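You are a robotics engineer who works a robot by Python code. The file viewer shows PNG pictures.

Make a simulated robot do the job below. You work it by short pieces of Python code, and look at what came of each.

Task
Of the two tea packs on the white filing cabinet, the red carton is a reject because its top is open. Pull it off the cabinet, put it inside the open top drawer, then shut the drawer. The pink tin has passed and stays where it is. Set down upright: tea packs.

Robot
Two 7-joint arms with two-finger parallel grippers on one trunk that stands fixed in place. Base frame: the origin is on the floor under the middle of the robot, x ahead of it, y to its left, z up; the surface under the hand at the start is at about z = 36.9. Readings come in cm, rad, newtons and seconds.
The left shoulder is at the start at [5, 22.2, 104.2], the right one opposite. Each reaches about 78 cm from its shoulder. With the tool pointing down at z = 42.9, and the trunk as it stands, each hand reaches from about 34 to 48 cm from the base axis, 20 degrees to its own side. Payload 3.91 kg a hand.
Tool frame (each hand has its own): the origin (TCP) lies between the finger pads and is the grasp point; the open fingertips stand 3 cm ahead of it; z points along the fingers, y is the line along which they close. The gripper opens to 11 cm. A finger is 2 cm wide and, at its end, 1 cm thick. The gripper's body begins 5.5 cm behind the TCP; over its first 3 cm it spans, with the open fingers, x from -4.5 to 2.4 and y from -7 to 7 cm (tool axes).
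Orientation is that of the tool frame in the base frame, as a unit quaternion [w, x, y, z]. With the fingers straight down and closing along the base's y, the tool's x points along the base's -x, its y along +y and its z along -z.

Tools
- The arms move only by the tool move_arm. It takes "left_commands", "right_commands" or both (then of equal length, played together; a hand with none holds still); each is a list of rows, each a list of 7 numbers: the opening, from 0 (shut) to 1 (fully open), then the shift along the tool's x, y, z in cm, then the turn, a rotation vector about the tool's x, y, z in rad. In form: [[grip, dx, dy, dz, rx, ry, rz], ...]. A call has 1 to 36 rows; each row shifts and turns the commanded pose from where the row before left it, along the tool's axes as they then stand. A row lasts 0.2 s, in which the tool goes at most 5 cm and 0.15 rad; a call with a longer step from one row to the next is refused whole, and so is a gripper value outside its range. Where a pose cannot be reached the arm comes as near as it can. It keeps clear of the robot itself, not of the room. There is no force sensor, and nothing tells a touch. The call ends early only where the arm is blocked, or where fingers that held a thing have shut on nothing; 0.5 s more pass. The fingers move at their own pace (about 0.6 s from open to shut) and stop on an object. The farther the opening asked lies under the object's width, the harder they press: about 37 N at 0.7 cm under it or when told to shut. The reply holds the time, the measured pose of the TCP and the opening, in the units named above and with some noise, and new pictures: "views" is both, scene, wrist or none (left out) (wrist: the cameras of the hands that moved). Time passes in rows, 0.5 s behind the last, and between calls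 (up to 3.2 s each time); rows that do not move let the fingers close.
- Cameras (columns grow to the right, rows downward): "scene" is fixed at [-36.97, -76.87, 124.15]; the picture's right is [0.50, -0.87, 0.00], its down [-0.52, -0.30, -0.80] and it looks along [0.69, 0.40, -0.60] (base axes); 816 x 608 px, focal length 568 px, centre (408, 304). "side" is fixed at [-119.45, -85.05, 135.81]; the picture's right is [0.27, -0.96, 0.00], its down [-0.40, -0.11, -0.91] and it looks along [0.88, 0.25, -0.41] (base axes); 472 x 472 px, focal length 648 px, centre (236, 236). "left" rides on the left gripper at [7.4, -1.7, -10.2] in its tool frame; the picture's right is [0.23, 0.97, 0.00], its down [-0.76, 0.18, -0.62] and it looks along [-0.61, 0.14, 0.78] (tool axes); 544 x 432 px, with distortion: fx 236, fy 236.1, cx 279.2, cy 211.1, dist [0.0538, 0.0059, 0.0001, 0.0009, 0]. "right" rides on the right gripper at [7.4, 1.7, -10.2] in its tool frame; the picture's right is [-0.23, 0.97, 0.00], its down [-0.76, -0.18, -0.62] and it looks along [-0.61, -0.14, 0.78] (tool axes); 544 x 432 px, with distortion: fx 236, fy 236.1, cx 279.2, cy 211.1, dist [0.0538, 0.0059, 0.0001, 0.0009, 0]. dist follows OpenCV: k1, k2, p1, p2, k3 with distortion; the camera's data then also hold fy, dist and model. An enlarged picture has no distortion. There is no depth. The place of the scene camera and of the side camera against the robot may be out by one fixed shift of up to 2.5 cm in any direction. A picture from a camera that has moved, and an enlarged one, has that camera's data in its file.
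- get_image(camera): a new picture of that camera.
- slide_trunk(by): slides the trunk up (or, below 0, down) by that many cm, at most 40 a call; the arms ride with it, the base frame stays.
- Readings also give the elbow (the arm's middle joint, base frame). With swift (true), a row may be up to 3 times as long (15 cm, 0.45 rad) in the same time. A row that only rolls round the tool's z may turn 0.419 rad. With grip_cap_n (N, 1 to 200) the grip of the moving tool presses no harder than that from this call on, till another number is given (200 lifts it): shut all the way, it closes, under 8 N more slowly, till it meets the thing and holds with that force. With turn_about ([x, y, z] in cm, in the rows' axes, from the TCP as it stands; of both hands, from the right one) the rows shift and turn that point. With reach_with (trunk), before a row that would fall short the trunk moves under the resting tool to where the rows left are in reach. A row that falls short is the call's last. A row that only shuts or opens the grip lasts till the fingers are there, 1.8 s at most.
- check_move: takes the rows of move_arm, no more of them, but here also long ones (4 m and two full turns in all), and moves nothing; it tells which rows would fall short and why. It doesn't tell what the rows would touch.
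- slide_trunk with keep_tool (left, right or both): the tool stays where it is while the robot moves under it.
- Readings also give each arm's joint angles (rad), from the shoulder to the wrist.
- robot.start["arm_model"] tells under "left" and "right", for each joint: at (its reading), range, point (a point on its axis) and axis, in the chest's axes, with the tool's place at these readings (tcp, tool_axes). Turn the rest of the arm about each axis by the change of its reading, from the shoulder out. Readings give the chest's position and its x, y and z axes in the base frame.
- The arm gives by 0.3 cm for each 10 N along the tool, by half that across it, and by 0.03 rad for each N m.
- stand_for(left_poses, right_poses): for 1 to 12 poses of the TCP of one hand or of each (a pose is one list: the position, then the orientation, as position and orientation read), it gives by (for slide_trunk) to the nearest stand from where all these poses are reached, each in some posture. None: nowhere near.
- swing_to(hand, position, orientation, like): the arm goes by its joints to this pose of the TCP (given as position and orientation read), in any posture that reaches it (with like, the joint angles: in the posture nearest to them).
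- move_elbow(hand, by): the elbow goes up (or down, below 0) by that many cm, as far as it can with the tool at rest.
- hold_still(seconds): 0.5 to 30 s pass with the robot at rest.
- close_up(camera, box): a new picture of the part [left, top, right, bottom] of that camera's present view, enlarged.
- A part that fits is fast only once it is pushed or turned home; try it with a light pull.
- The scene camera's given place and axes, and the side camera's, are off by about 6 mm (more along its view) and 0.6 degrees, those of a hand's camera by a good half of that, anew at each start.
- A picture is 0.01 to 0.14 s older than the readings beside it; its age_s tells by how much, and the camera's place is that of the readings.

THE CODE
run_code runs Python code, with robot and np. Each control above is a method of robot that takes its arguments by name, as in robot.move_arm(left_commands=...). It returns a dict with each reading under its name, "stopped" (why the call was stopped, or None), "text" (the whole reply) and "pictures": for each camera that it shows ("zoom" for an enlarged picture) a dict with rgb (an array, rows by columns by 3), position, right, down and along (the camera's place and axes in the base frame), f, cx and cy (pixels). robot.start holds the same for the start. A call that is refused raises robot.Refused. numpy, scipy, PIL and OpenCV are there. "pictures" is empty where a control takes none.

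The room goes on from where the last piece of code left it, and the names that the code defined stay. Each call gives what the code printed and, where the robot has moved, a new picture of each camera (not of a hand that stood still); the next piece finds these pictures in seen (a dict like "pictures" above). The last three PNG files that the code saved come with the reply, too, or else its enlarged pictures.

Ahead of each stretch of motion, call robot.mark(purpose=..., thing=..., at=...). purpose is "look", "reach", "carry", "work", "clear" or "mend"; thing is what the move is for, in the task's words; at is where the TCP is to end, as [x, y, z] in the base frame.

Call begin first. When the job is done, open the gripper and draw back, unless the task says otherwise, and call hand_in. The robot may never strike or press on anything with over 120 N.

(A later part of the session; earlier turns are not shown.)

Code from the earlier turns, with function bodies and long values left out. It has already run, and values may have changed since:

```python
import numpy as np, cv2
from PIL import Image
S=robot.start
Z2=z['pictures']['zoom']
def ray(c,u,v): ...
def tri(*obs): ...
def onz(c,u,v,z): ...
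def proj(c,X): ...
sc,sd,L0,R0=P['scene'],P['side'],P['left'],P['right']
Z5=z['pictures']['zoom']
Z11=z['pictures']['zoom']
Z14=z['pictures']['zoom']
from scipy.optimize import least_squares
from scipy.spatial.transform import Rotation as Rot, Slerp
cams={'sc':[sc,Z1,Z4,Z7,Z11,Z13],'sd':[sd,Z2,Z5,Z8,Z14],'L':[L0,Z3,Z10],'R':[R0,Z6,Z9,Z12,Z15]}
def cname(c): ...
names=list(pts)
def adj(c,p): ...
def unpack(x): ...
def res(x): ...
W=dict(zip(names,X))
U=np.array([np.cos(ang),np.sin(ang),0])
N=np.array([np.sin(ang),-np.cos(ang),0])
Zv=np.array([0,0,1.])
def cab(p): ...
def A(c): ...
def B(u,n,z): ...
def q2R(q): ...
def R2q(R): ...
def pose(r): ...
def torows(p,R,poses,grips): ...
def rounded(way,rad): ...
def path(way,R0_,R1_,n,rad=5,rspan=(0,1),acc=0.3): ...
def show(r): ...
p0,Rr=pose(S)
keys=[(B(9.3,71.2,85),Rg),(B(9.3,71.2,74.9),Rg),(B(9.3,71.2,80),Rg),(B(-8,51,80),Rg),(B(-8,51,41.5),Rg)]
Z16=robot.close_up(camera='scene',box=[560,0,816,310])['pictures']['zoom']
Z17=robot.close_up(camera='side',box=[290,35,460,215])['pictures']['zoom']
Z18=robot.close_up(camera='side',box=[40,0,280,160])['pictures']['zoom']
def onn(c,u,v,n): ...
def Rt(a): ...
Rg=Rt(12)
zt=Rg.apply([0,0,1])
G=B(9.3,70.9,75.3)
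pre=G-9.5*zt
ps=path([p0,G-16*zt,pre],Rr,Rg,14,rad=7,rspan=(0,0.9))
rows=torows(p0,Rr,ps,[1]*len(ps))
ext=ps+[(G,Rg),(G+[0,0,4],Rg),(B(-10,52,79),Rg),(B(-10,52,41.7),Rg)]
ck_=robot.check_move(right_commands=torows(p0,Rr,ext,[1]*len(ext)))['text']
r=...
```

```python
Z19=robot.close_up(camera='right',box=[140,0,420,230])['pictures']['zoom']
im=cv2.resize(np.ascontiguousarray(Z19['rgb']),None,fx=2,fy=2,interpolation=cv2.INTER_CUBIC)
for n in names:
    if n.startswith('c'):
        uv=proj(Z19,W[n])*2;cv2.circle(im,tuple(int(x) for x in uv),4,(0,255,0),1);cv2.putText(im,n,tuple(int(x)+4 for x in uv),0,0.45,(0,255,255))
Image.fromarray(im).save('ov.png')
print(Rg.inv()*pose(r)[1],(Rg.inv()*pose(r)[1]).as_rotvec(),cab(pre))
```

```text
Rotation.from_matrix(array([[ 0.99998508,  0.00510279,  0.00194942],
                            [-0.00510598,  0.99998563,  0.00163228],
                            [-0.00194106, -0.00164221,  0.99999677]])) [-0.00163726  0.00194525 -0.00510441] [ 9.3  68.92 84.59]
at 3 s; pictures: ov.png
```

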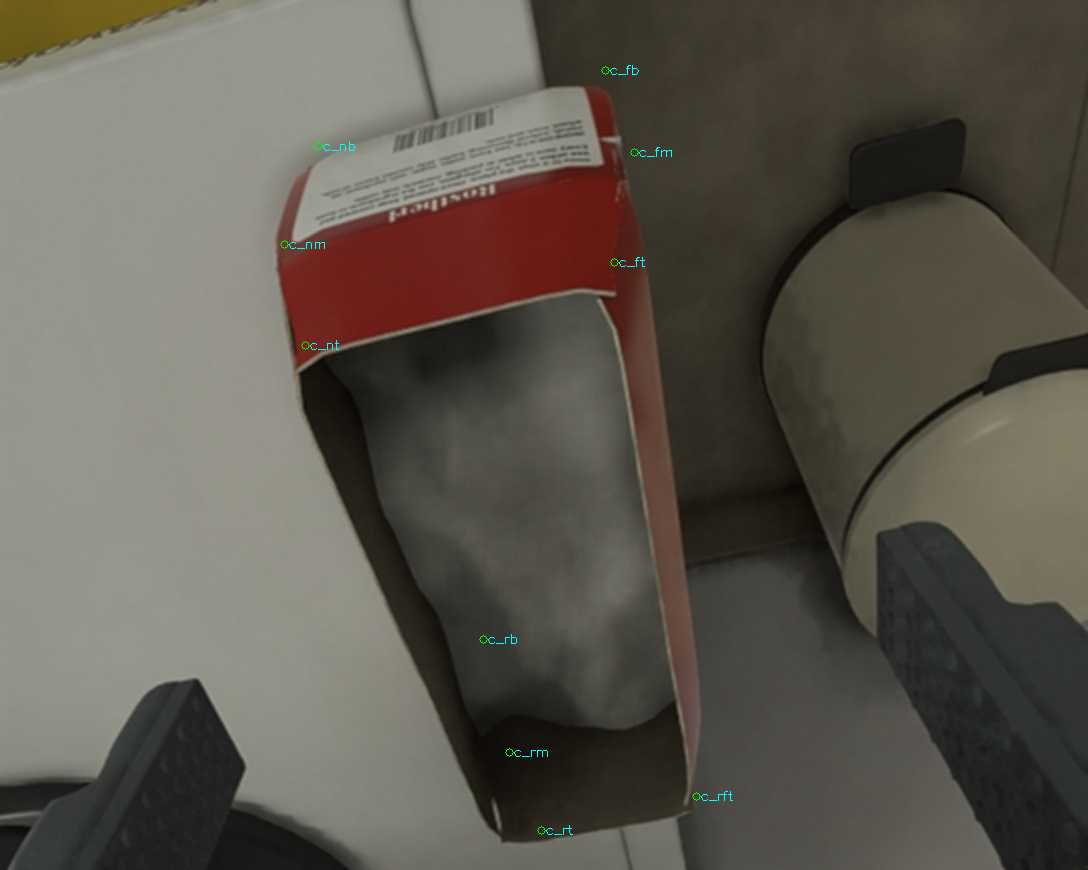

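```python
cs=[cab(onz(Z19,u/2,v/2,78.6)) for u,v in ((297,372),(614,294),(692,812),(502,841))];print(cs,np.mean(cs,0))
print([cab(onz(Z19,u/2,v/2,70.6)) for u,v in ((305,168),(603,88),(531,0),(688,868),(0,75),(240,3))])
print(tri((Z19,297/2,372/2),(A(Z11),224,224),(A(Z2),165,177)),tri((Z19,502/2,841/2),(A(Z11),721,156),(A(Z2),382,137)),tri((Z19,692/2,812/2),(A(Z11),634,85),(A(Z2),329,114)))
g=robot.get_image(camera='right');print(g['text'])
```

```text
[array([ 6.52, 65.27, 78.6 ]), array([11.5 , 65.29, 78.6 ]), array([11.45, 77.94, 78.6 ]), array([ 6.57, 77.78, 78.6 ])] [ 9.01 71.57 78.6 ]
[array([ 5.91, 64.68, 70.6 ]), array([12.15, 64.75, 70.6 ]), array([11.06, 63.14, 70.6 ]), array([11.13, 92.01, 70.6 ]), array([ 0.91, 61.91, 70.6 ]), array([ 5.82, 61.96, 70.6 ])]
(array([ 50.76, -41.05,  78.77]), [0.24, 0.12, 0.14]) (array([ 59.52, -49.72,  78.89]), [0.09, 0.09, 0.15]) (array([ 62.9 , -46.38,  78.78]), [0.24, 0.1, 0.15])
taken
at 3 s; pictures: none, as the robot has not moved
```

```python
G=B(9.05,71.0,75.3)
ps=path([pre,G],Rg,Rg,7,acc=0.4)
rows=torows(pre,Rg,ps,[1,1,1,1,0.93,0.85,0.77])+[[0,0,0,0,0,0,0]]
robot.mark(purpose='reach',thing='red carton',at=[float(x) for x in G])
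r=robot.move_arm(right_commands=rows,grip_cap_n=12);show(r);print(r['text'])
```

```text
stopped None t 4.6 pos [ 56.27 -42.84  78.78] cab [ 9.28 70.11 78.78] q [0.094, 0.379, 0.92, -0.039] w 10.4 elbow [ -6.65  47.4  112.22] j [-1.168, 2.559, 0.309, 1.094, 2.32, -0.824, 0.869] chest [-0.13, 0.0, 104.22]
time: 4.6
left_position: [43.69, -6.73, 99.06]
left_orientation: [-0.001, 0.0, 1.0, 0.001]
left_gripper_width: 11.04
left_joint angles: [1.604, -0.087, -1.11, 1.218, 1.436, -2.011, 1.283]
left_elbow: [34.43, 17.94, 106.43]
right_position: [56.27, -42.84, 78.78]
right_orientation: [0.094, 0.379, 0.92, -0.039]
right_gripper_width: 10.4
right_joint angles: [-1.168, 2.559, 0.309, 1.094, 2.32, -0.824, 0.869]
right_elbow: [28.93, -38.13, 112.22]
right hand out of reach, approached as far as the arm can: row 5 (row 5: joint 1, 2 at its end (1 is at the shoulder); short by 1.5 cm and 0.0 rad)
right joints allow a turn about the tool's z of: [2.094, -3.84]
trunk travel left (down, up): [-28.4, 19.9]
chest position: [-0.13, 0.0, 104.22]
chest axes: [[1.0, 0.0, 0.0], [0.0, 1.0, 0.0], [0.0, 0.0, 1.0]]
at 5 s; pictures: scene, right, side
```

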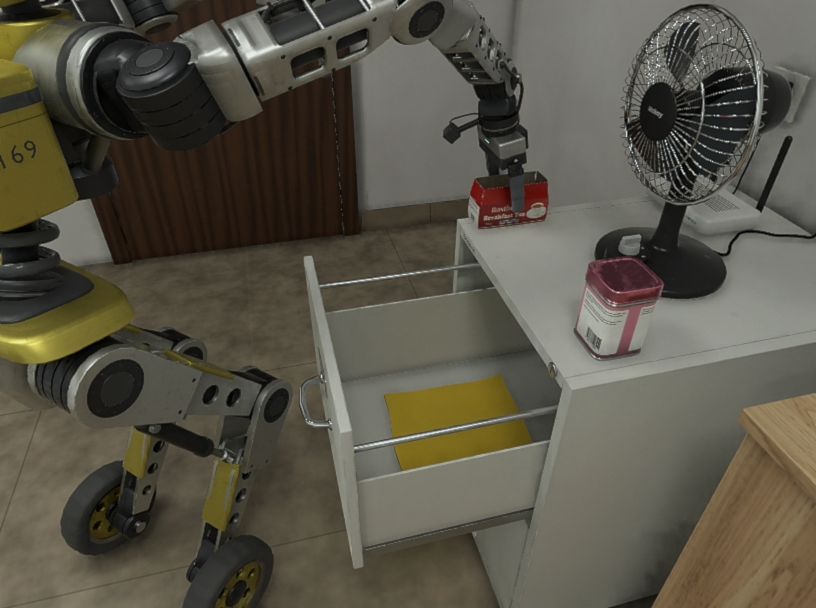

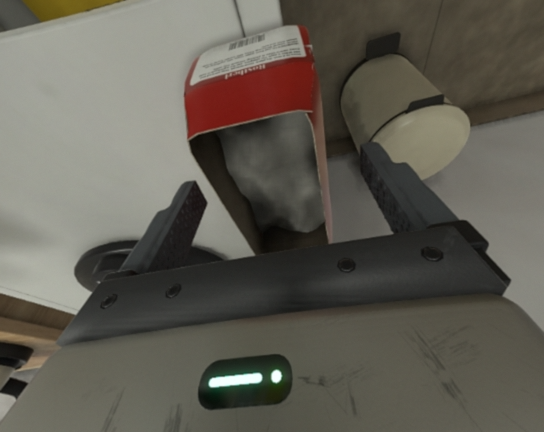

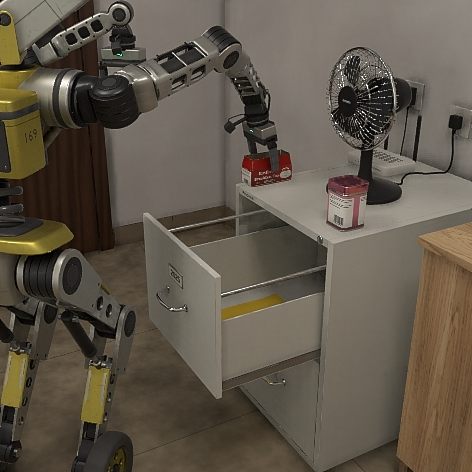

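```python
M=S['arm_model']['right'];lo,hi=np.array(M['range']).T
def fk(q,cz=104.24):
    R=np.eye(3);t=np.zeros(3);ptsj=[]
    for i in range(7):
        p=np.array(M['point'][i]);a=np.array(M['axis'][i]);ptsj.append(R@p+t)
        Ri=Rot.from_rotvec(a/np.linalg.norm(a)*(q[i]-M['at'][i])).as_matrix()
        t=R@(p-Ri@p)+t;R=R@Ri
    c=np.array([-0.13,0,cz])
    return R@np.array(M['tcp'])+t+c,Rot.from_matrix(R@np.array(M['tool_axes']).T),np.array(ptsj)+c
q=np.array(r['right_joint angles']);p,R,J=fk(q);print(p,R2q(R),J[3])
rng=np.random.default_rng(0)
def allik(p,R,cz=104.24,n=60):
    out=[]
    for _ in range(n):
        def f(q):
            a,b,_=fk(q,cz);return np.r_[a-p,20*(R.inv()*b).as_rotvec()]
        s=least_squares(f,rng.uniform(lo,hi),bounds=(lo,hi),max_nfev=60)
        if s.cost<1e-3: out.append(s.x)
    return sorted(out,key=lambda q:(q[1]>1.57,q[5]>0,q[0]))
for nm,p in (('G',G),('above',B(-10,52,79)),('place',B(-10,52,41.7))):
    print(nm)
    for q_ in allik(p,Rg,n=45): print(np.round(q_,2),cab(fk(q_)[2][3]))
```

```text
[ 56.02379201 -42.79937948  78.65825242] [0.09365706788650163, 0.37933098099009666, 0.9196737200322549, -0.03919960686062679] [ 28.78451007 -38.09709575 112.35854851]
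G
[ 0.92  0.12  0.54  0.99 -0.42 -1.64  0.23] [ 1.62 39.81 87.89]
[ 1.16  0.81 -1.15  0.99  1.11 -1.38  0.93] [-12.38  47.85  96.21]
[ 1.16  0.81 -1.16  0.99  1.11 -1.38  0.93] [-12.39  47.87  96.29]
[ 1.18  0.82 -1.19  0.99  1.13 -1.37  0.93] [-12.43  47.95  96.59]
[ 1.21  0.82 -1.25  0.99  1.17 -1.35  0.94] [-12.47  48.08  97.09]
[ 1.57  0.81 -2.    0.99  1.63 -1.09  0.99] [-11.29  48.92 103.42]
[ 1.69 -0.01  2.27  0.99 -2.1  -0.88 -0.02] [  7.74  41.08 106.43]
[ 1.72  0.02  2.36  0.99 -2.21 -0.84  0.02] [  7.08  41.57 107.31]
[ 1.76  0.07  2.48  0.99 -2.37 -0.79  0.08] [  6.01  42.28 108.39]
[ 1.79  0.67 -2.55  0.99  2.07 -0.89  0.92] [ -8.13  48.44 107.75]
[ 0.91  0.15  0.49  0.98  2.78  1.65 -2.88] [ 0.93 40.07 87.65]
[ 1.02  0.74 -0.83  0.98 -2.25  1.48 -2.28] [-11.61  46.91  93.41]
[ 1.38  0.84 -1.61  0.98 -1.76  1.23 -2.16] [-12.31  48.66 100.11]
[ 1.42  0.84 -1.69  0.98 -1.7   1.2  -2.16] [-12.16  48.76 100.85]
[ 1.46  0.83 -1.78  0.99 -1.65  1.17 -2.15] [-12.01  48.83 101.55]
[ 1.79  0.67 -2.56  0.98 -1.06  0.88 -2.23] [ -7.97  48.41 107.87]
above
[-1.01  1.3   0.84  2.21  1.15 -1.44  1.24] [-36.29  36.29  99.69]
[-0.36  0.93  0.5   2.21  0.91 -1.84  1.  ] [-32.77  33.27  87.76]
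[-0.33  0.89  0.49  2.21  0.88 -1.88  0.97] [-32.06  32.96  86.66]
[-0.25  0.8   0.49  2.21  0.81 -1.96  0.89] [-30.27  32.29  84.38]
[-0.21  0.74  0.5   2.21  0.76 -2.01  0.84] [-29.02  31.89  83.08]
[ 0.7  -0.25  1.07  2.21 -0.76 -2.01 -0.67] [ 5.5  28.97 82.45]
[ 0.7  -0.25  1.07  2.21 -0.76 -2.01 -0.67] [ 5.53 28.97 82.47]
[ 0.7  -0.25  1.07  2.21 -0.76 -2.01 -0.67] [ 5.54 28.97 82.48]
[ 0.73 -0.27  1.09  2.21 -0.79 -1.98 -0.7 ] [ 6.29 29.07 83.16]
[ 0.97 -0.36  1.3   2.21  2.19  1.79  2.27] [10.61 30.02 88.6 ]
[ 1.26 -0.4   1.55  2.21  2.04  1.55  2.13] [13.47 31.36 95.59]
[ 2.04 -0.14  2.22  2.21  1.76  0.77  1.85] [  8.53  36.57 116.49]
[2.53 0.41 2.57 2.21 1.54 0.02 1.7 ] [ -9.76  40.06 125.33]
[-0.49  2.57 -0.53  2.21  1.53 -0.18  1.61] [-15.22  40.41 124.93]
[-0.49  2.57 -0.53  2.21  1.53 -0.18  1.61] [-15.23  40.41 124.93]
[-0.49  2.56 -0.53  2.21  1.53 -0.19  1.61] [-15.46  40.42 124.89]
[-0.48  2.55 -0.52  2.21  1.53 -0.2   1.61] [-15.73  40.43 124.84]
[-0.48  2.55 -0.52  2.21  1.53 -0.2   1.61] [-15.76  40.43 124.83]
[-0.25  2.24 -0.49  2.21  1.44 -0.57  1.52] [-25.1   40.28 120.93]
[ 1.46  1.76 -1.73  2.21  1.22 -1.28  1.3 ] [-35.95  37.33 104.31]
[ 1.78  1.78 -2.01  2.21  1.19 -1.35  1.28] [-36.19  36.94 102.5 ]
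[-0.46  2.52 -0.52  2.21 -1.62  0.24 -1.54] [-16.79  40.46 124.6 ]
[-0.41  2.44 -0.5   2.21 -1.64  0.33 -1.56] [-19.1   40.49 123.92]
[ 0.33  1.86 -0.77  2.21 -1.83  1.02 -1.75] [-33.55  38.8  111.48]
[ 0.97  1.77 -1.3   2.21 -1.89  1.19 -1.81] [-35.36  37.9  106.85]
[ 1.08  1.76 -1.39  2.21 -1.9   1.21 -1.81] [-35.52  37.77 106.3 ]
[ 1.4   1.76 -1.67  2.21 -1.92  1.27 -1.83] [-35.88  37.42 104.66]
place
[-0.09  0.48 -0.11  1.05  0.41 -0.81  0.71] [-22.19  28.52  77.7 ]
[-0.    0.69 -0.55  1.05  0.59 -0.71  1.  ] [-24.01  33.11  80.63]
[ 0.15 -0.05  0.94  1.05 -0.15 -0.9  -0.08] [-8.51 23.22 74.94]
[ 0.28 -0.12  1.21  1.05 -0.28 -0.86 -0.28] [-4.82 24.28 75.84]
[ 0.31 -0.13  1.27  1.05 -0.31 -0.86 -0.32] [-4.22 24.57 76.06]
[ 0.44  0.88 -1.52  1.05  0.79 -0.46  1.53] [-21.46  40.65  85.73]
[ 0.81  0.8  -2.25  1.05  0.73 -0.27  2.07] [-16.17  43.97  88.19]
[ 0.87  0.75 -2.42  1.05  0.64 -0.23  2.28] [-14.51  44.41  88.57]
[-0.09  0.36  0.11  1.05 -2.84  0.86 -2.6 ] [-20.15  26.34  76.37]
[ 0.17  0.82 -0.99  1.05 -2.43  0.59 -1.9 ] [-23.6   37.08  83.26]
[ 0.27 -0.12  1.2   1.05  2.86  0.87  2.87] [-5.   24.21 75.78]
[ 0.62  0.87 -1.86  1.05 -2.34  0.37 -1.41] [-19.34  42.44  87.02]
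[ 0.77  0.82 -2.17  1.05 -2.38  0.29 -1.16] [-16.89  43.71  87.98]
[ 0.85  0.77 -2.37  1.05 -2.47  0.24 -0.93] [-15.05  44.29  88.46]
[0.91 0.09 2.53 1.05 2.36 0.48 1.89] [ 0.87 37.62 84.91]
[0.92 0.09 2.55 1.05 2.36 0.47 1.88] [ 0.77 37.81 85.04]
[0.92 0.09 2.55 1.05 2.36 0.47 1.87] [ 0.75 37.85 85.06]
[0.92 0.1  2.56 1.05 2.35 0.46 1.87] [ 0.71 37.93 85.11]
[0.92 0.1  2.56 1.05 2.35 0.46 1.86] [ 0.7  37.96 85.13]
[ 0.93  0.7  -2.57  1.05 -2.65  0.19 -0.6 ] [-12.86  44.64  88.81]
at 5 s; pictures: none, as the robot has not moved
```

```python
AX=np.array(M['axis']);AX/=np.linalg.norm(AX,axis=1)[:,None];PT=np.array(M['point']);AT=np.array(M['at']);TA=np.array(M['tool_axes']).T
def rodr(a,t):
    K=np.array([[0,-a[2],a[1]],[a[2],0,-a[0]],[-a[1],a[0],0]]);return np.eye(3)+np.sin(t)*K+(1-np.cos(t))*K@K
def fkj(q,cz=104.24):
    R=np.eye(3);t=np.zeros(3);pj=[];aj=[]
    for i in range(7):
        pj.append(R@PT[i]+t);aj.append(R@AX[i]);Ri=rodr(AX[i],q[i]-AT[i]);t=R@(PT[i]-Ri@PT[i])+t;R=R@Ri
    p=R@np.array(M['tcp'])+t;pj=np.array(pj);aj=np.array(aj)
    J=np.vstack([np.cross(aj,p-pj).T/100,aj.T]);c=np.array([-0.13,0,cz])
    return p+c,R@TA,pj+c,J
def sim(q,poses,cz=104.24,w=np.ones(7)):
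    q=np.array(q,float);out=[]
    for p,R in poses:
        for it in range(30):
            a,b,pj,J=fkj(q,cz);e=np.r_[(p-a)/100,Rot.from_matrix(R.as_matrix()@b.T).as_rotvec()]
            if np.linalg.norm(e)<1e-4:break
            Jw=J*w;dq=w*(Jw.T@np.linalg.solve(Jw@Jw.T+1e-4*np.eye(6),e));q=np.clip(q+dq*min(1,0.1/np.abs(dq).max()),lo,hi)
        out.append((q.copy(),pj,np.linalg.norm(e[:3])*100))
    return out
ps1=path([p0,B(9.3,70.9,75.3)-16*zt,pre],Rr,Rg,14,rad=7,rspan=(0,0.9))
o=sim(S['right_joint angles'],ps1+ps)
for q_,pj,e in o: print(np.round(q_,2),cab(pj[3]),round(e,2))
print(robot.check_move(right_commands=torows(*pose(r),[(G,Rg)],[1]))['text'])
```

```text
[ 0.32  2.11 -0.34  2.26  1.99 -1.28  0.47] [-32.7   35.36 118.76] 0.0
[ 0.24  2.09 -0.26  2.22  1.97 -1.28  0.52] [-31.94  36.51 118.48] 0.0
[ 0.1   2.07 -0.14  2.15  1.95 -1.27  0.59] [-30.63  38.04 118.27] 0.0
[-0.06  2.08 -0.01  2.06  1.95 -1.24  0.65] [-28.72  39.51 118.57] 0.0
[-0.22  2.12  0.1   1.97  1.96 -1.2   0.71] [-26.42  40.71 119.24] 0.0
[-0.35  2.18  0.18  1.87  1.99 -1.15  0.75] [-23.97  41.73 119.83] 0.0
[-0.47  2.24  0.24  1.76  2.02 -1.12  0.8 ] [-21.43  42.64 120.16] 0.0
[-0.58  2.3   0.29  1.65  2.06 -1.09  0.84] [-18.86  43.46 120.19] 0.0
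[-0.68  2.36  0.33  1.52  2.1  -1.08  0.87] [-16.25  44.21 119.88] 0.0
[-0.78  2.42  0.37  1.4   2.13 -1.06  0.91] [-13.66  44.98 119.05] 0.0
[-0.88  2.46  0.38  1.29  2.15 -1.03  0.95] [-11.46  45.69 117.77] 0.0
[-0.96  2.48  0.39  1.23  2.16 -0.99  0.97] [-10.2   46.25 116.45] 0.0
[-1.01  2.49  0.4   1.2   2.17 -0.97  0.96] [ -9.69  46.6  115.53] 0.0
[-1.02  2.49  0.4   1.19  2.17 -0.96  0.96] [ -9.55  46.71 115.22] 0.0
[-1.04  2.49  0.4   1.18  2.17 -0.95  0.95] [ -9.42  46.82 114.92] 0.0
[-1.08  2.49  0.41  1.16  2.17 -0.93  0.95] [ -9.06  47.09 114.06] 0.0
[-1.13  2.5   0.42  1.13  2.17 -0.9   0.93] [ -8.57  47.42 112.87] 0.0
[-1.15  2.53  0.36  1.09  2.26 -0.85  0.89] [ -7.48  47.33 112.62] 1.27
[-1.15  2.57  0.28  1.05  2.38 -0.79  0.83] [ -6.68  47.14 112.76] 3.37
[-1.15  2.57  0.26  1.02  2.42 -0.77  0.8 ] [ -6.72  47.16 112.74] 5.4
[-1.15  2.57  0.25  1.01  2.44 -0.76  0.79] [ -6.73  47.16 112.73] 6.17
right hand would fall short: row 1 (row 1: joint 1, 2 at its end (1 is at the shoulder); short by 3.4 cm and 0.0 rad; another posture of the arm reaches the last pose; with reach_with the robot looks for a place from which the rows are in reach)
at 5 s; pictures: scene, side
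```

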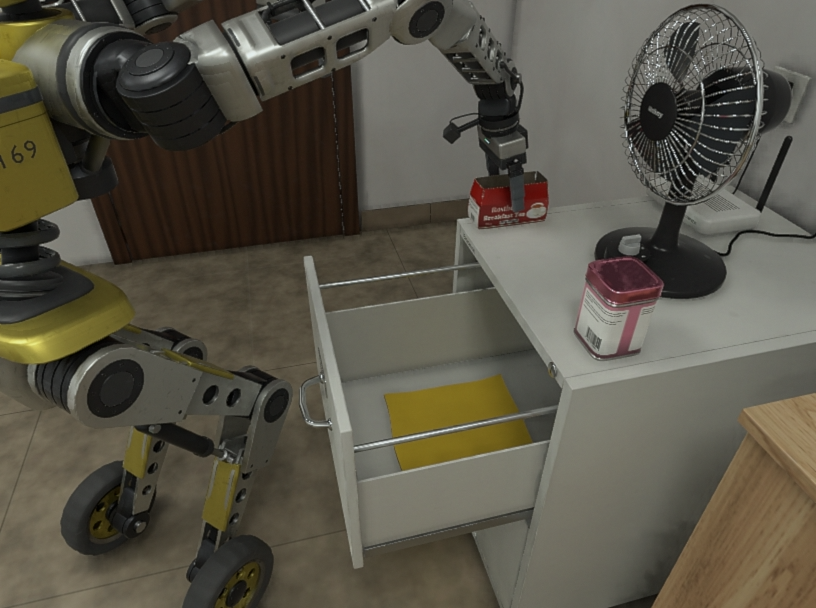

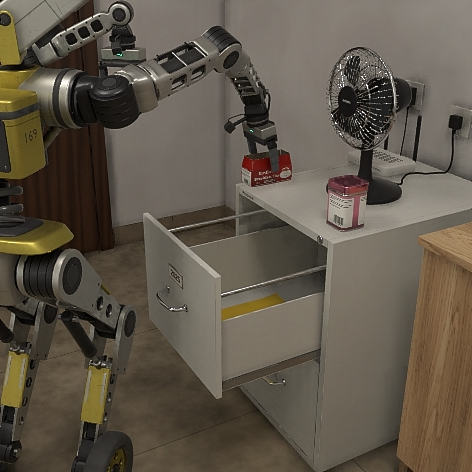

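```python
qn=np.clip(np.array(r['right_joint angles']),lo,hi);cz=100.6
Gn=B(9.2,70.1,75.2)
def segd(a,b,c,d):
    t=np.linspace(0,1,30)[:,None];X=a+(b-a)*t;v=d-c;s=np.clip((X-c)@v/(v@v),0,1);return np.linalg.norm(X-(c+s[:,None]*v),axis=1).min()
def clr(pj):
    e,w_,s=pj[3],pj[5],pj[1]
    fr=(B(-33,33.3,68.4),B(8.8,33.3,68.4));ra=(B(-31,33,65),B(-31,62,65));ct=(B(-35,61.8,70.6),B(11,61.8,70.6));tin=(B(-26,72,70),B(-26,72,81))
    return [round(min(segd(e,w_,*x),segd(s,e,*x)),1) for x in (fr,ra,ct,tin)]
for (u1,z1,u2) in ((-10,79,-10),(-3,79,-6),(-14,79,-14),(-2,79,-12)):
    pp=path([Gn,Gn+[0,0,4.5],B(u1,51,z1),B(u2,51.5,41.7)],Rg,Rg,28,rad=[3,7])
    o=sim(qn,pp,cz);print(u1,z1,u2)
    for (q_,pj,e),(p,_) in list(zip(o,pp))[1::2]: print(cab(p),np.round(q_,2),cab(pj[3]),round(e,2),[float(x) for x in clr(pj)])
```

```text
-10 79 -10
[ 9.2 70.1 76.3] [-1.14  2.56  0.29  1.1   2.33 -0.84  0.86] [ -6.79  47.05 109.49] 0.0 [35.0, 42.5, 24.7, 37.3]
[ 8.49 69.39 79.14] [-1.03  2.55  0.26  1.18  2.32 -0.86  0.88] [ -8.11  46.45 111.78] 0.0 [35.2, 42.5, 27.4, 38.2]
[ 5.17 66.1  79.55] [-0.85  2.49  0.14  1.45  2.23 -0.77  0.98] [-11.3   45.32 114.83] 0.0 [35.2, 42.5, 27.5, 36.9]
[ 1.12 62.06 79.41] [-0.67  2.46 -0.03  1.72  2.13 -0.66  1.08] [-14.39  43.59 117.53] 0.0 [35.2, 42.5, 27.6, 34.9]
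[-3.09 57.87 79.25] [-0.5   2.47 -0.22  1.95  2.02 -0.54  1.17] [-16.75  41.38 119.96] 0.0 [35.2, 42.5, 28.4, 33.7]
[-7.26 53.73 78.63] [-0.38  2.53 -0.42  2.16  1.9  -0.38  1.27] [-17.53  39.2  122.03] 0.0 [33.2, 40.0, 29.2, 33.3]
[-9.84 51.22 74.25] [-0.5   2.51 -0.5   2.23  1.3  -0.24  1.83] [-16.36  41.16 120.29] 0.0 [28.2, 35.0, 26.6, 31.8]
[-10.    51.14  68.32] [-0.64  2.22 -0.35  2.15  1.   -0.44  1.98] [-21.12  44.58 113.42] 0.0 [23.1, 30.3, 21.9, 30.1]
[-10.    51.22  62.37] [-0.94  2.04 -0.1   2.03  0.85 -0.53  2.02] [-22.8   46.35 106.82] 0.0 [18.8, 26.4, 17.8, 28.8]
[-10.    51.3   56.43] [-1.15  2.12  0.07  1.88  0.61 -0.45  2.31] [-19.59  47.69 105.16] 7.37 [19.4, 27.1, 14.8, 27.9]
[-10.    51.38  50.71] [-1.15  2.22  0.1   1.8   0.32 -0.41  2.68] [-16.94  48.07 106.12] 17.93 [22.1, 29.7, 13.5, 28.0]
[-10.    51.44  45.95] [-1.15  2.28  0.09  1.75  0.09 -0.42  2.97] [-15.2   48.18 106.7 ] 25.47 [23.6, 31.2, 13.0, 28.2]
[-10.    51.49  42.8 ] [-1.15  2.28  0.12  1.73  0.02 -0.46  3.  ] [-14.94  48.18 106.79] 30.35 [24.3, 32.1, 13.0, 28.5]
[-10.   51.5  41.7] [-1.15  2.28  0.13  1.72  0.   -0.48  3.  ] [-15.08  48.18 106.74] 32.04 [24.5, 32.4, 13.1, 28.5]
-3 79 -6
[ 9.2  70.1  76.23] [-1.14  2.56  0.29  1.1   2.33 -0.84  0.86] [ -6.77  47.06 109.45] 0.0 [35.0, 42.5, 24.6, 37.3]
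[ 8.77 69.43 78.97] [-1.04  2.55  0.27  1.17  2.32 -0.86  0.88] [ -7.84  46.49 111.59] 0.0 [35.2, 42.5, 27.2, 38.3]
[ 6.45 65.8  79.54] [-0.87  2.52  0.16  1.44  2.24 -0.77  1.  ] [-10.32  45.28 114.79] 0.0 [35.2, 42.5, 27.5, 37.9]
[ 3.57 61.29 79.38] [-0.71  2.52  0.02  1.71  2.15 -0.65  1.13] [-12.36  43.56 117.71] 0.0 [35.2, 42.5, 27.7, 37.1]
[ 0.58 56.6  79.19] [-0.57  2.56 -0.13  1.96  2.06 -0.52  1.26] [-13.38  41.4  120.41] 0.0 [35.2, 42.5, 28.7, 36.9]
[-2.26 52.42 77.2 ] [-0.53  2.57 -0.22  2.15  1.77 -0.41  1.55] [-14.13  40.84 120.97] 0.0 [31.3, 42.1, 28.5, 36.5]
[-3.56 51.09 72.08] [-0.7   2.52 -0.21  2.17  1.3  -0.35  1.99] [-12.95  43.53 117.73] 0.0 [26.2, 37.6, 24.8, 34.9]
[-4.   51.17 66.54] [-0.91  2.37 -0.08  2.08  1.03 -0.45  2.16] [-14.58  46.6  111.98] 0.0 [21.8, 33.7, 20.6, 33.2]
[-4.45 51.24 60.99] [-1.15  2.29  0.07  1.96  0.86 -0.48  2.26] [-14.84  48.19 106.81] 0.73 [18.3, 30.7, 17.1, 31.4]
[-4.89 51.32 55.44] [-1.15  2.37  0.08  1.85  0.6  -0.41  2.57] [-12.54  48.14 107.52] 11.11 [21.0, 33.0, 15.3, 31.5]
[-5.32 51.39 50.11] [-1.15  2.41  0.1   1.78  0.36 -0.41  2.83] [-11.52  48.05 107.81] 19.71 [22.8, 34.4, 14.5, 31.6]
[-5.68 51.45 45.67] [-1.15  2.43  0.1   1.74  0.19 -0.43  3.  ] [-10.8   47.97 108.01] 26.4 [23.9, 35.3, 14.1, 31.7]
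[-5.92 51.49 42.73] [-1.15  2.41  0.14  1.72  0.14 -0.47  3.  ] [-11.47  48.04 107.84] 30.85 [24.5, 35.8, 14.1, 31.6]
[-6.  51.5 41.7] [-1.15  2.4   0.15  1.72  0.12 -0.49  3.  ] [-11.69  48.07 107.78] 32.38 [24.7, 35.9, 14.2, 31.6]
-14 79 -14
[ 9.2  70.1  76.35] [-1.14  2.56  0.29  1.1   2.33 -0.84  0.86] [ -6.81  47.05 109.51] 0.0 [35.0, 42.5, 24.7, 37.3]
[ 8.3  69.36 79.25] [-1.02  2.54  0.26  1.19  2.31 -0.86  0.88] [ -8.29  46.43 111.9 ] 0.0 [35.2, 42.5, 27.5, 38.1]
[ 4.5  66.23 79.56] [-0.84  2.48  0.13  1.46  2.22 -0.77  0.97] [-11.83  45.32 114.85] 0.0 [35.2, 42.5, 27.5, 36.3]
[-0.11 62.43 79.42] [-0.65  2.43 -0.05  1.72  2.12 -0.66  1.06] [-15.42  43.57 117.41] 0.0 [35.2, 42.5, 27.6, 33.8]
[-4.91 58.48 79.27] [-0.45  2.43 -0.27  1.95  2.01 -0.55  1.13] [-18.43  41.26 119.64] 0.0 [35.2, 42.0, 28.2, 32.2]
[-9.7  54.54 79.04] [-0.29  2.46 -0.5   2.14  1.9  -0.42  1.16] [-20.41  38.66 121.64] 0.0 [34.0, 39.0, 29.3, 31.6]
[-13.48  51.47  75.66] [-0.44  2.57 -0.67  2.24  1.47 -0.1   1.58] [-16.26  39.65 121.88] 0.0 [29.5, 34.1, 27.6, 30.5]
[-14.    51.13  69.53] [-0.41  2.17 -0.6   2.18  1.03 -0.41  1.82] [-24.58  42.46 114.56] 0.0 [24.1, 28.7, 22.8, 28.5]
[-14.    51.21  63.32] [-0.59  1.9  -0.42  2.05  0.88 -0.55  1.8 ] [-27.97  43.72 106.92] 0.0 [19.4, 24.0, 18.4, 27.4]
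[-14.    51.29  57.1 ] [-1.15  1.88  0.06  1.89  0.7  -0.5   1.99] [-26.01  45.56 102.47] 2.56 [17.1, 21.4, 14.9, 26.4]
[-14.    51.37  51.12] [-1.15  2.06  0.09  1.79  0.32 -0.39  2.52] [-21.35  47.29 104.49] 16.28 [21.4, 25.6, 12.6, 25.4]
[-14.    51.44  46.14] [-1.15  2.13  0.1   1.74  0.03 -0.4   2.88] [-19.29  47.75 105.28] 24.72 [23.3, 27.4, 12.0, 25.4]
[-14.    51.48  42.85] [-1.15  2.17  0.1   1.72 -0.1  -0.44  3.  ] [-18.28  47.91 105.65] 29.92 [24.2, 28.5, 11.9, 25.6]
[-14.   51.5  41.7] [-1.15  2.16  0.12  1.71 -0.12 -0.45  3.  ] [-18.4   47.89 105.61] 31.74 [24.4, 28.8, 11.9, 25.7]
-2 79 -12
[ 9.2  70.1  76.25] [-1.14  2.56  0.29  1.1   2.33 -0.84  0.86] [ -6.77  47.06 109.46] 0.0 [35.0, 42.5, 24.6, 37.3]
[ 8.77 69.37 79.01] [-1.04  2.55  0.27  1.17  2.32 -0.86  0.88] [ -7.86  46.46 111.65] 0.0 [35.2, 42.5, 27.2, 38.3]
[ 6.55 65.58 79.53] [-0.87  2.53  0.16  1.44  2.24 -0.77  1.  ] [-10.26  45.22 114.9 ] 0.0 [35.2, 42.5, 27.5, 38.1]
[ 3.8  60.9  79.36] [-0.71  2.53  0.02  1.72  2.15 -0.65  1.14] [-12.12  43.43 117.88] 0.0 [35.2, 42.5, 27.8, 37.4]
[ 0.94 56.04 79.13] [-0.57  2.57 -0.11  1.97  2.03 -0.53  1.3 ] [-13.32  41.39 120.42] 0.0 [34.8, 42.5, 28.8, 37.4]
[-2.02 52.07 76.71] [-0.55  2.57 -0.21  2.16  1.72 -0.41  1.61] [-13.82  41.12 120.69] 0.0 [30.7, 41.9, 28.2, 36.7]
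[-3.99 51.1  71.59] [-0.7   2.5  -0.22  2.16  1.25 -0.36  2.01] [-13.51  43.85 117.23] 0.0 [25.8, 36.9, 24.4, 34.4]
[-5.45 51.17 66.14] [-0.9   2.31 -0.11  2.08  0.98 -0.46  2.15] [-16.13  46.61 111.54] 0.0 [21.5, 32.3, 20.3, 32.2]
[-6.91 51.25 60.68] [-1.14  2.2   0.03  1.97  0.8  -0.49  2.22] [-17.6   47.96 106.08] 0.0 [17.7, 28.0, 16.9, 29.9]
[-8.38 51.32 55.22] [-1.15  2.24  0.07  1.86  0.54 -0.42  2.5 ] [-16.38  48.12 106.3 ] 10.38 [20.4, 29.5, 14.6, 29.0]
[-9.78 51.39 49.97] [-1.15  2.25  0.09  1.79  0.27 -0.41  2.76] [-16.06  48.14 106.41] 19.14 [22.4, 30.2, 13.4, 28.2]
[-10.95  51.45  45.6 ] [-1.15  2.26  0.08  1.74  0.04 -0.42  3.  ] [-15.7   48.16 106.53] 25.86 [23.6, 30.4, 12.7, 27.6]
[-11.73  51.49  42.71] [-1.15  2.23  0.11  1.73 -0.03 -0.46  3.  ] [-16.41  48.11 106.3 ] 30.34 [24.3, 30.5, 12.5, 27.2]
[-12.   51.5  41.7] [-1.15  2.22  0.13  1.72 -0.06 -0.47  3.  ] [-16.75  48.08 106.19] 31.88 [24.5, 30.6, 12.5, 27.1]
at 5 s; pictures: none, as the robot has not moved
```

```python
for (u1,n1,u2,a2) in ((-17,51,-17,12),(-19,51,-19,12),(-20,50,-16,12),(-20,49,-19,12),(-20,50,-12,12),(-18,49,-16,12)):
    pp=path([Gn,Gn+[0,0,4.5],B(u1,n1,79),B(u1,n1+0.1,60),B(u2,52,47),B(u2,52,41.7)],Rg,Rt(a2),32,rad=[3,8,5,3])
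    o=sim(qn,pp,cz);print(u1,n1,u2)
    for (q_,pj,e),(p,_) in list(zip(o,pp))[13::2]: print(cab(p),np.round(q_,2),cab(pj[3]),round(e,2),[float(x) for x in clr(pj)])
```

```text
-17 51 -17
[-11.9   54.72  79.02] [-0.23  2.43 -0.59  2.13  1.9  -0.43  1.09] [-22.21  38.08 121.41] 0.0 [34.0, 37.8, 29.2, 30.4]
[-15.79  51.89  76.45] [-0.29  2.48 -0.76  2.22  1.7  -0.19  1.23] [-20.54  38.37 121.86] 0.0 [30.4, 33.7, 28.1, 29.7]
[-17.    51.04  71.14] [-0.26  2.22 -0.78  2.19  1.1  -0.33  1.68] [-25.72  40.54 116.46] 0.0 [25.4, 28.4, 24.1, 27.9]
[-17.    51.07  65.54] [-0.3   1.96 -0.74  2.09  0.92 -0.47  1.73] [-29.09  42.   109.84] 0.0 [20.9, 23.7, 20.0, 26.6]
[-17.    51.18  59.94] [-0.37  1.72 -0.64  1.96  0.83 -0.57  1.66] [-31.5   41.85 102.9 ] 0.0 [17.2, 19.5, 16.6, 26.3]
[-17.    51.49  54.39] [-0.36  1.45 -0.58  1.78  0.79 -0.66  1.48] [-33.27  39.74  95.51] 0.0 [15.0, 16.0, 14.5, 26.1]
[-17.    51.84  49.31] [-0.27  1.24 -0.61  1.59  0.76 -0.67  1.32] [-32.96  37.71  89.7 ] 0.0 [13.0, 13.0, 14.2, 25.8]
[-17.    51.99  45.24] [-0.2   1.09 -0.65  1.42  0.74 -0.64  1.22] [-31.62  36.43  85.85] 0.0 [10.9, 11.0, 15.3, 26.3]
[-17.    52.    42.61] [-0.15  1.01 -0.67  1.3   0.74 -0.61  1.15] [-30.37  35.74  83.63] 0.0 [9.5, 10.1, 16.6, 27.0]
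[-17.   52.   41.7] [-0.13  0.98 -0.68  1.25  0.74 -0.59  1.13] [-29.86  35.52  82.9 ] 0.0 [9.0, 9.8, 17.0, 27.3]
-19 51 -19
[-12.99  55.07  79.12] [-0.19  2.4  -0.63  2.12  1.91 -0.44  1.04] [-23.26  37.77 121.16] 0.0 [34.3, 37.3, 29.1, 29.7]
[-17.32  52.15  77.07] [-0.18  2.43 -0.83  2.21  1.77 -0.26  1.08] [-23.26  37.19 121.67] 0.0 [31.1, 33.6, 28.5, 29.3]
[-18.97  51.05  71.83] [-0.2   2.24 -0.89  2.18  1.16 -0.28  1.58] [-26.24  39.54 117.31] 0.0 [26.0, 28.1, 24.7, 27.5]
[-19.    51.07  66.09] [-0.18  1.98 -0.89  2.09  0.94 -0.43  1.66] [-29.95  40.98 110.68] 0.0 [21.4, 23.0, 20.3, 26.1]
[-19.    51.17  60.36] [-0.21  1.75 -0.85  1.95  0.83 -0.5   1.65] [-31.81  41.42 104.17] 0.0 [17.5, 18.4, 16.8, 25.7]
[-19.    51.47  54.68] [-0.22  1.53 -0.82  1.78  0.78 -0.55  1.55] [-32.85  40.56  97.63] 0.0 [15.0, 14.6, 14.5, 25.5]
[-19.    51.83  49.49] [-0.18  1.33 -0.82  1.59  0.77 -0.56  1.41] [-32.68  39.14  91.95] 0.0 [13.6, 11.9, 14.1, 25.2]
[-19.    51.99  45.32] [-0.12  1.18 -0.84  1.41  0.77 -0.53  1.31] [-31.6   37.99  87.86] 0.0 [11.9, 10.1, 15.3, 25.7]
[-19.    52.    42.63] [-0.08  1.09 -0.86  1.28  0.79 -0.5   1.24] [-30.48  37.28  85.42] 0.0 [10.6, 9.2, 16.4, 26.4]
[-19.   52.   41.7] [-0.06  1.06 -0.87  1.24  0.79 -0.49  1.21] [-30.    37.05  84.61] 0.0 [10.1, 9.0, 16.8, 26.7]
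-20 50 -16
[-13.56  54.44  79.15] [-0.17  2.41 -0.66  2.14  1.9  -0.43  1.04] [-23.4   37.33 121.47] 0.0 [34.0, 37.1, 29.4, 30.0]
[-18.07  51.34  77.34] [-0.15  2.45 -0.88  2.24  1.76 -0.24  1.07] [-23.5   36.51 122.11] 0.0 [30.9, 33.5, 29.1, 29.9]
[-19.97  50.06  72.08] [-0.11  2.24 -0.97  2.22  1.13 -0.3   1.55] [-27.6   38.44 117.43] 0.0 [25.7, 27.9, 25.5, 28.3]
[-20.    50.07  66.19] [-0.06  1.98 -1.01  2.12  0.9  -0.43  1.66] [-31.06  40.   110.74] 0.0 [20.8, 22.6, 21.1, 26.8]
[-19.67  50.25  60.32] [-0.06  1.75 -1.01  1.98  0.78 -0.5   1.68] [-32.4   40.88 104.25] 0.0 [16.7, 17.9, 17.6, 26.5]
[-18.36  50.88  54.67] [-0.06  1.53 -0.97  1.8   0.75 -0.57  1.59] [-32.71  40.68  97.52] 0.0 [14.5, 15.1, 15.1, 26.2]
[-16.81  51.62  49.61] [-0.02  1.32 -0.96  1.61  0.74 -0.61  1.48] [-31.79  39.86  91.61] 0.0 [13.6, 13.7, 14.3, 26.1]
[-16.05  51.98  45.42] [ 0.03  1.17 -0.98  1.43  0.74 -0.59  1.39] [-30.26  39.02  87.47] 0.0 [12.2, 12.3, 15.2, 26.5]
[-16.    52.    42.66] [ 0.05  1.08 -1.    1.3   0.74 -0.55  1.34] [-29.04  38.38  85.12] 0.0 [11.0, 11.4, 16.3, 27.1]
[-16.   52.   41.7] [ 0.06  1.05 -1.    1.26  0.75 -0.53  1.32] [-28.55  38.15  84.33] 0.0 [10.6, 11.1, 16.6, 27.4]
-20 49 -19
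[-13.28  53.85  79.16] [-0.18  2.43 -0.66  2.17  1.88 -0.41  1.07] [-22.91  37.21 121.82] 0.0 [33.7, 37.2, 29.6, 30.5]
[-17.83  50.57  77.62] [-0.16  2.48 -0.88  2.27  1.74 -0.22  1.11] [-22.79  36.23 122.68] 0.0 [30.8, 33.9, 29.8, 30.7]
[-19.93  49.09  72.5 ] [-0.06  2.24 -1.01  2.26  1.09 -0.32  1.58] [-28.1   37.73 117.76] 0.0 [25.6, 28.3, 26.4, 29.3]
[-20.    49.07  66.59] [ 0.    1.99 -1.07  2.16  0.86 -0.45  1.69] [-31.47  39.47 111.06] 0.0 [20.5, 23.0, 22.2, 27.9]
[-19.93  49.3   60.69] [-0.    1.77 -1.09  2.02  0.73 -0.51  1.73] [-32.63  40.58 104.76] 0.0 [16.2, 18.1, 18.6, 27.3]
[-19.61  50.23  54.91] [-0.01  1.56 -1.08  1.82  0.7  -0.52  1.65] [-32.78  40.74  98.59] 0.0 [14.0, 14.2, 15.8, 26.5]
[-19.21  51.4   49.69] [ 0.01  1.37 -1.07  1.61  0.73 -0.52  1.53] [-32.05  40.21  93.1 ] 0.0 [13.6, 12.0, 14.5, 25.5]
[-19.01  51.96  45.44] [ 0.05  1.23 -1.09  1.42  0.76 -0.48  1.43] [-30.74  39.52  89.  ] 0.0 [12.5, 10.4, 15.2, 25.7]
[-19.    52.    42.66] [ 0.07  1.13 -1.11  1.28  0.78 -0.45  1.36] [-29.6   38.94  86.51] 0.0 [11.5, 9.6, 16.1, 26.3]
[-19.   52.   41.7] [ 0.08  1.1  -1.12  1.24  0.79 -0.43  1.34] [-29.12  38.73  85.67] 0.0 [11.1, 9.4, 16.5, 26.6]
-20 50 -12
[-14.03  54.11  79.12] [-0.15  2.42 -0.68  2.16  1.89 -0.42  1.04] [-23.58  37.07 121.6 ] 0.0 [33.8, 36.8, 29.5, 30.0]
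[-18.48  51.06  76.86] [-0.18  2.46 -0.89  2.24  1.72 -0.2   1.11] [-22.96  36.89 122.07] 0.0 [30.4, 32.9, 28.9, 29.7]
[-19.99  50.05  71.29] [-0.09  2.2  -0.98  2.2   1.09 -0.32  1.58] [-28.27  38.67 116.51] 0.0 [25.0, 27.2, 24.9, 28.0]
[-20.    50.07  65.29] [-0.06  1.94 -1.02  2.1   0.88 -0.44  1.67] [-31.34  40.2  109.76] 0.0 [20.1, 21.8, 20.5, 26.7]
[-19.1   50.31  59.39] [-0.07  1.71 -0.99  1.96  0.77 -0.53  1.67] [-32.52  40.95 102.96] 0.0 [16.2, 17.6, 17.1, 26.5]
[-16.4   50.96  54.15] [-0.04  1.47 -0.94  1.8   0.75 -0.64  1.56] [-32.51  40.56  95.81] 0.0 [14.4, 16.4, 14.9, 26.8]
[-13.57  51.63  49.55] [ 0.03  1.25 -0.93  1.62  0.73 -0.71  1.46] [-30.96  39.75  89.77] 0.0 [13.4, 15.6, 14.3, 27.3]
[-12.1   51.98  45.49] [ 0.08  1.1  -0.95  1.44  0.71 -0.7   1.39] [-28.92  38.93  85.7 ] 0.0 [11.9, 14.3, 15.2, 27.9]
[-12.    52.    42.67] [ 0.1   1.01 -0.96  1.31  0.7  -0.65  1.34] [-27.55  38.27  83.53] 0.0 [10.6, 13.4, 16.3, 28.4]
[-12.   52.   41.7] [ 0.11  0.98 -0.97  1.26  0.7  -0.63  1.32] [-27.02  38.03  82.81] 0.0 [10.2, 13.2, 16.8, 28.7]
-18 49 -16
[-12.22  53.49  79.12] [-0.21  2.46 -0.62  2.18  1.87 -0.39  1.12] [-21.84  37.47 122.11] 0.0 [33.5, 37.7, 29.8, 31.2]
[-16.39  50.26  77.07] [-0.29  2.54 -0.82  2.29  1.64 -0.12  1.3 ] [-19.36  37.52 123.  ] 0.0 [30.2, 34.0, 29.5, 31.1]
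[-17.98  49.06  71.78] [-0.12  2.21 -0.91  2.26  1.03 -0.37  1.69] [-27.61  38.91 116.86] 0.0 [24.9, 28.5, 25.9, 29.6]
[-18.    49.07  65.99] [-0.12  1.96 -0.92  2.16  0.83 -0.5   1.76] [-30.63  40.65 110.14] 0.0 [20.0, 23.5, 21.8, 28.3]
[-17.83  49.35  60.21] [-0.16  1.73 -0.9   2.02  0.74 -0.57  1.74] [-32.14  41.22 103.52] 0.0 [16.0, 19.1, 18.3, 27.8]
[-17.17  50.31  54.59] [-0.15  1.5  -0.86  1.83  0.73 -0.62  1.6 ] [-32.79  40.47  96.73] 0.0 [13.9, 16.0, 15.7, 27.1]
[-16.39  51.44  49.52] [-0.09  1.29 -0.85  1.62  0.73 -0.64  1.45] [-32.06  39.28  90.92] 0.0 [13.3, 13.8, 14.5, 26.4]
[-16.02  51.97  45.36] [-0.04  1.15 -0.88  1.43  0.74 -0.61  1.34] [-30.6   38.3   86.89] 0.0 [11.8, 12.1, 15.3, 26.6]
[-16.    52.    42.64] [-0.01  1.06 -0.9   1.3   0.74 -0.57  1.29] [-29.38  37.63  84.59] 0.0 [10.6, 11.1, 16.4, 27.2]
[-16.   52.   41.7] [ 0.    1.03 -0.9   1.26  0.74 -0.56  1.26] [-28.89  37.4   83.82] 0.0 [10.1, 10.9, 16.8, 27.5]
at 5 s; pictures: none, as the robot has not moved
```

```python
robot.mark(purpose='reach',thing='red carton',at=[float(x) for x in Gn])
r=robot.slide_trunk(by=-3.6);show(r);print(r['text'])
```

```text
stopped None t 5.7 pos [ 56.08 -42.87  75.2 ] cab [ 9.13 70.   75.2 ] q [0.095, 0.38, 0.919, -0.039] w 10.4 elbow [ -6.61  47.16 108.57] j [-1.161, 2.56, 0.302, 1.1, 2.323, -0.82, 0.869] chest [0.01, 0.06, 100.48]
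time: 5.7
left_position: [43.69, -6.74, 95.51]
left_orientation: [-0.001, 0.0, 1.0, 0.001]
left_gripper_width: 11.04
left_joint angles: [1.602, -0.087, -1.107, 1.216, 1.433, -2.012, 1.281]
left_elbow: [34.67, 17.69, 102.69]
right_position: [56.08, -42.87, 75.2]
right_orientation: [0.095, 0.38, 0.919, -0.039]
right_gripper_width: 10.4
right_joint angles: [-1.161, 2.56, 0.302, 1.1, 2.323, -0.82, 0.869]
right_elbow: [28.79, -37.93, 108.57]
trunk travel left (down, up): [-24.8, 23.5]
chest position: [0.01, 0.06, 100.48]
chest axes: [[1.0, 0.0, 0.0], [0.0, 1.0, 0.0], [0.0, 0.0, 1.0]]
at 6 s; pictures: scene, right, left, side
```

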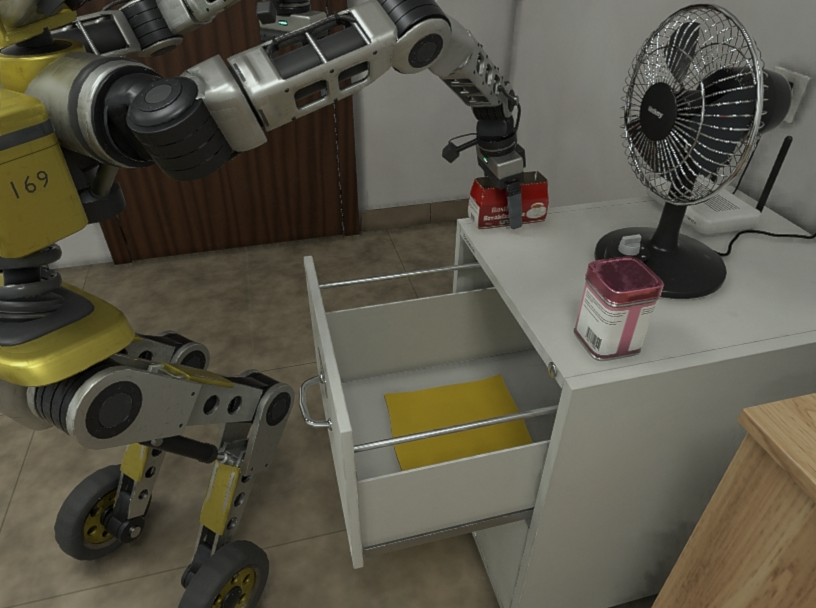

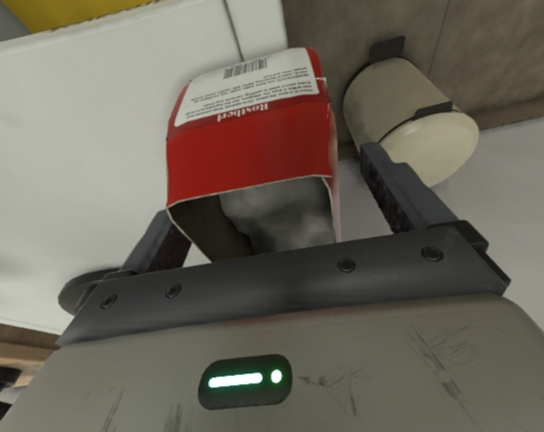

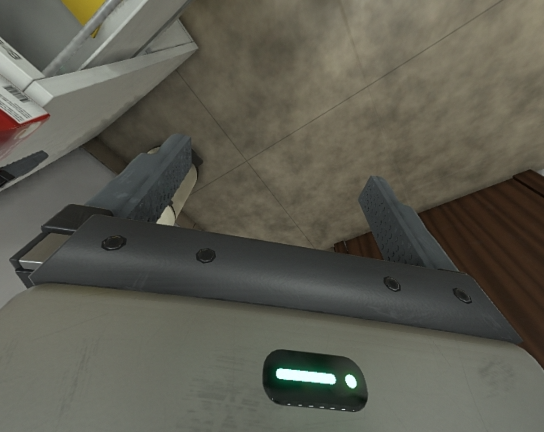

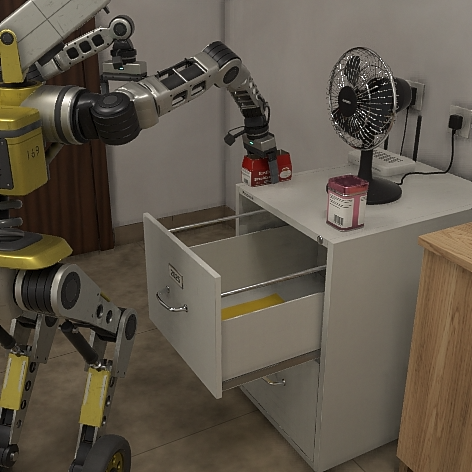

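```python
r=robot.move_arm(right_commands=[[0,0,0,0,0,0,0]],grip_cap_n=12);show(r)
pg,Rgm=pose(r);rgrip=r
full=path([pg,pg+[0,0,4.8]-0.5*N,B(-19,50,79.5),B(-19,50.2,60),B(-16,51.3,47),B(-16,51.3,41.7)],Rgm,Rgm,33,rad=[3,8,5,3],acc=0.25)
print(robot.check_move(right_commands=torows(pg,Rgm,full,[0]*len(full)))['text'])
Z20=robot.close_up(camera='scene',box=[440,140,580,250])['pictures']['zoom']
```

```text
stopped None t 9.0 pos [ 56.12 -42.84  75.02] cab [ 9.18 70.   75.02] q [0.095, 0.379, 0.92, -0.04] w 6.53 elbow [ -6.66  47.42 108.9 ] j [-1.162, 2.56, 0.302, 1.1, 2.323, -0.819, 0.869] chest [0.01, 0.06, 100.49]
every row is in reach
at 9 s; pictures: scene, right, side, 046_zoom.png
```

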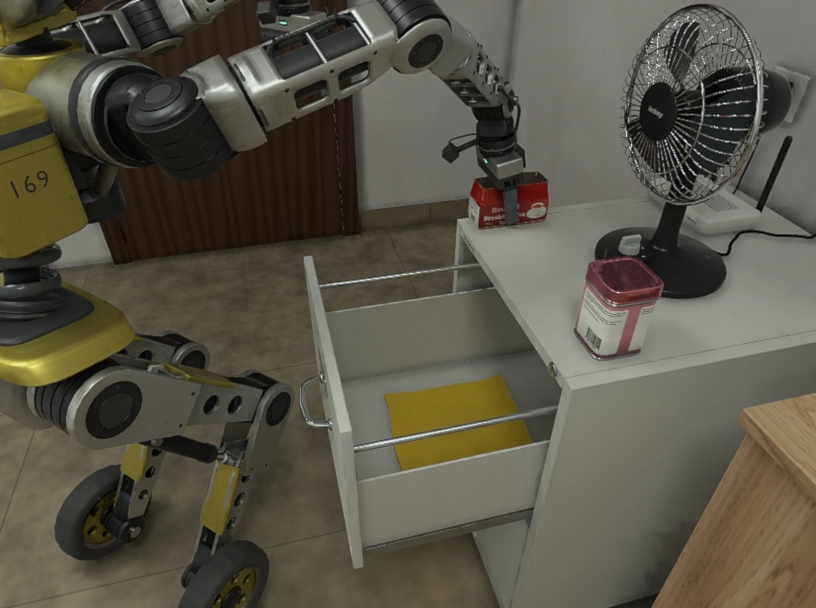

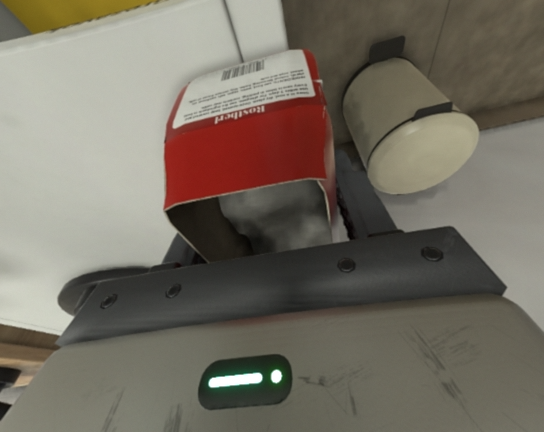

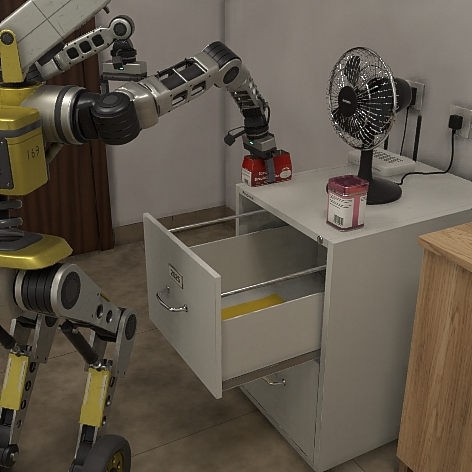

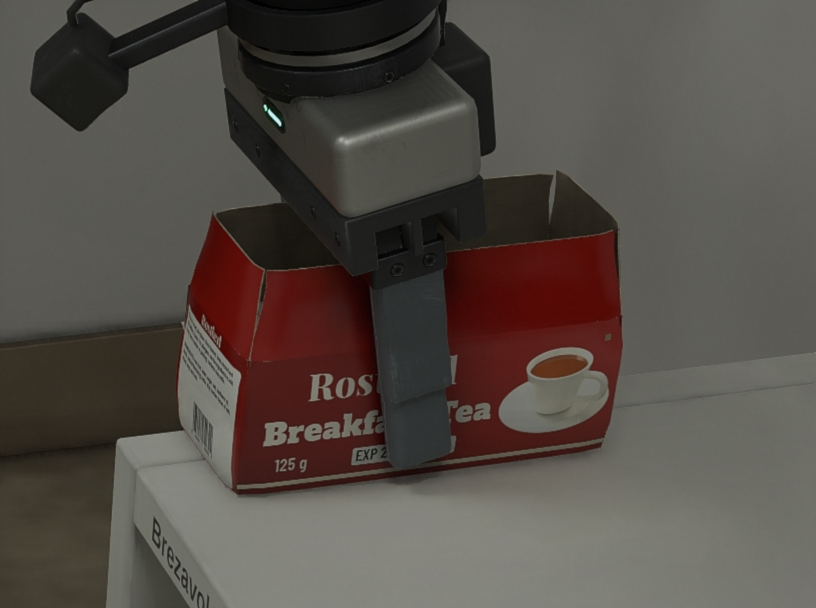

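```python
P1=B(-16.3,51,47)
pp=path([pg,pg+[0,0,4.8]-0.5*N,B(-19,49.7,79.5),B(-19,49.8,59),P1],Rgm,Rgm,32,rad=[3,8,6],acc=0.25)
o=sim(np.clip(r['right_joint angles'],lo,hi),pp,100.5)
print(max(x[2] for x in o),np.min([clr(x[1]) for x in o],0),np.round(o[-1][0],2))
rows=torows(pg,Rgm,pp,[0]*len(pp))
t=robot.check_move(right_commands=rows)['text'];print(t)
if 'every row' in t:
    robot.mark(purpose='carry',thing='red carton',at=[float(x) for x in B(-16,51,41.6)])
    r=robot.move_arm(right_commands=rows);show(r);print(r['text'])
```

```text
0.3063090695205563 [12.1 12.7 15.1 26.8] [-0.05  1.22 -0.91  1.54  0.71 -0.62  1.44]
every row is in reach
stopped None t 15.9 pos [ 24.91 -47.26  47.  ] cab [-15.96  50.98  47.  ] q [0.095, 0.379, 0.92, -0.04] w 6.53 elbow [-30.27  40.23  89.83] j [0.117, 1.25, -1.14, 1.531, 0.695, -0.571, 1.534] chest [-0.05, -0.01, 100.68]
time: 15.9
left_position: [43.69, -6.76, 95.48]
left_orientation: [-0.001, 0.0, 1.0, 0.001]
left_gripper_width: 11.04
left_joint angles: [1.6, -0.087, -1.108, 1.218, 1.431, -2.012, 1.283]
left_elbow: [34.55, 18.05, 102.58]
right_position: [24.91, -47.26, 47.0]
right_orientation: [0.095, 0.379, 0.92, -0.04]
right_gripper_width: 6.53
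right_joint angles: [0.117, 1.25, -1.14, 1.531, 0.695, -0.571, 1.534]
right_elbow: [7.19, -49.83, 89.83]
right joints allow a turn about the tool's z of: [3.142, -5.236]
trunk travel left (down, up): [-24.8, 23.5]
chest position: [-0.05, -0.01, 100.68]
chest axes: [[1.0, 0.0, -0.0001], [0.0, 1.0, 0.0001], [0.0001, -0.0001, 1.0]]
at 16 s; pictures: scene, right, side
```

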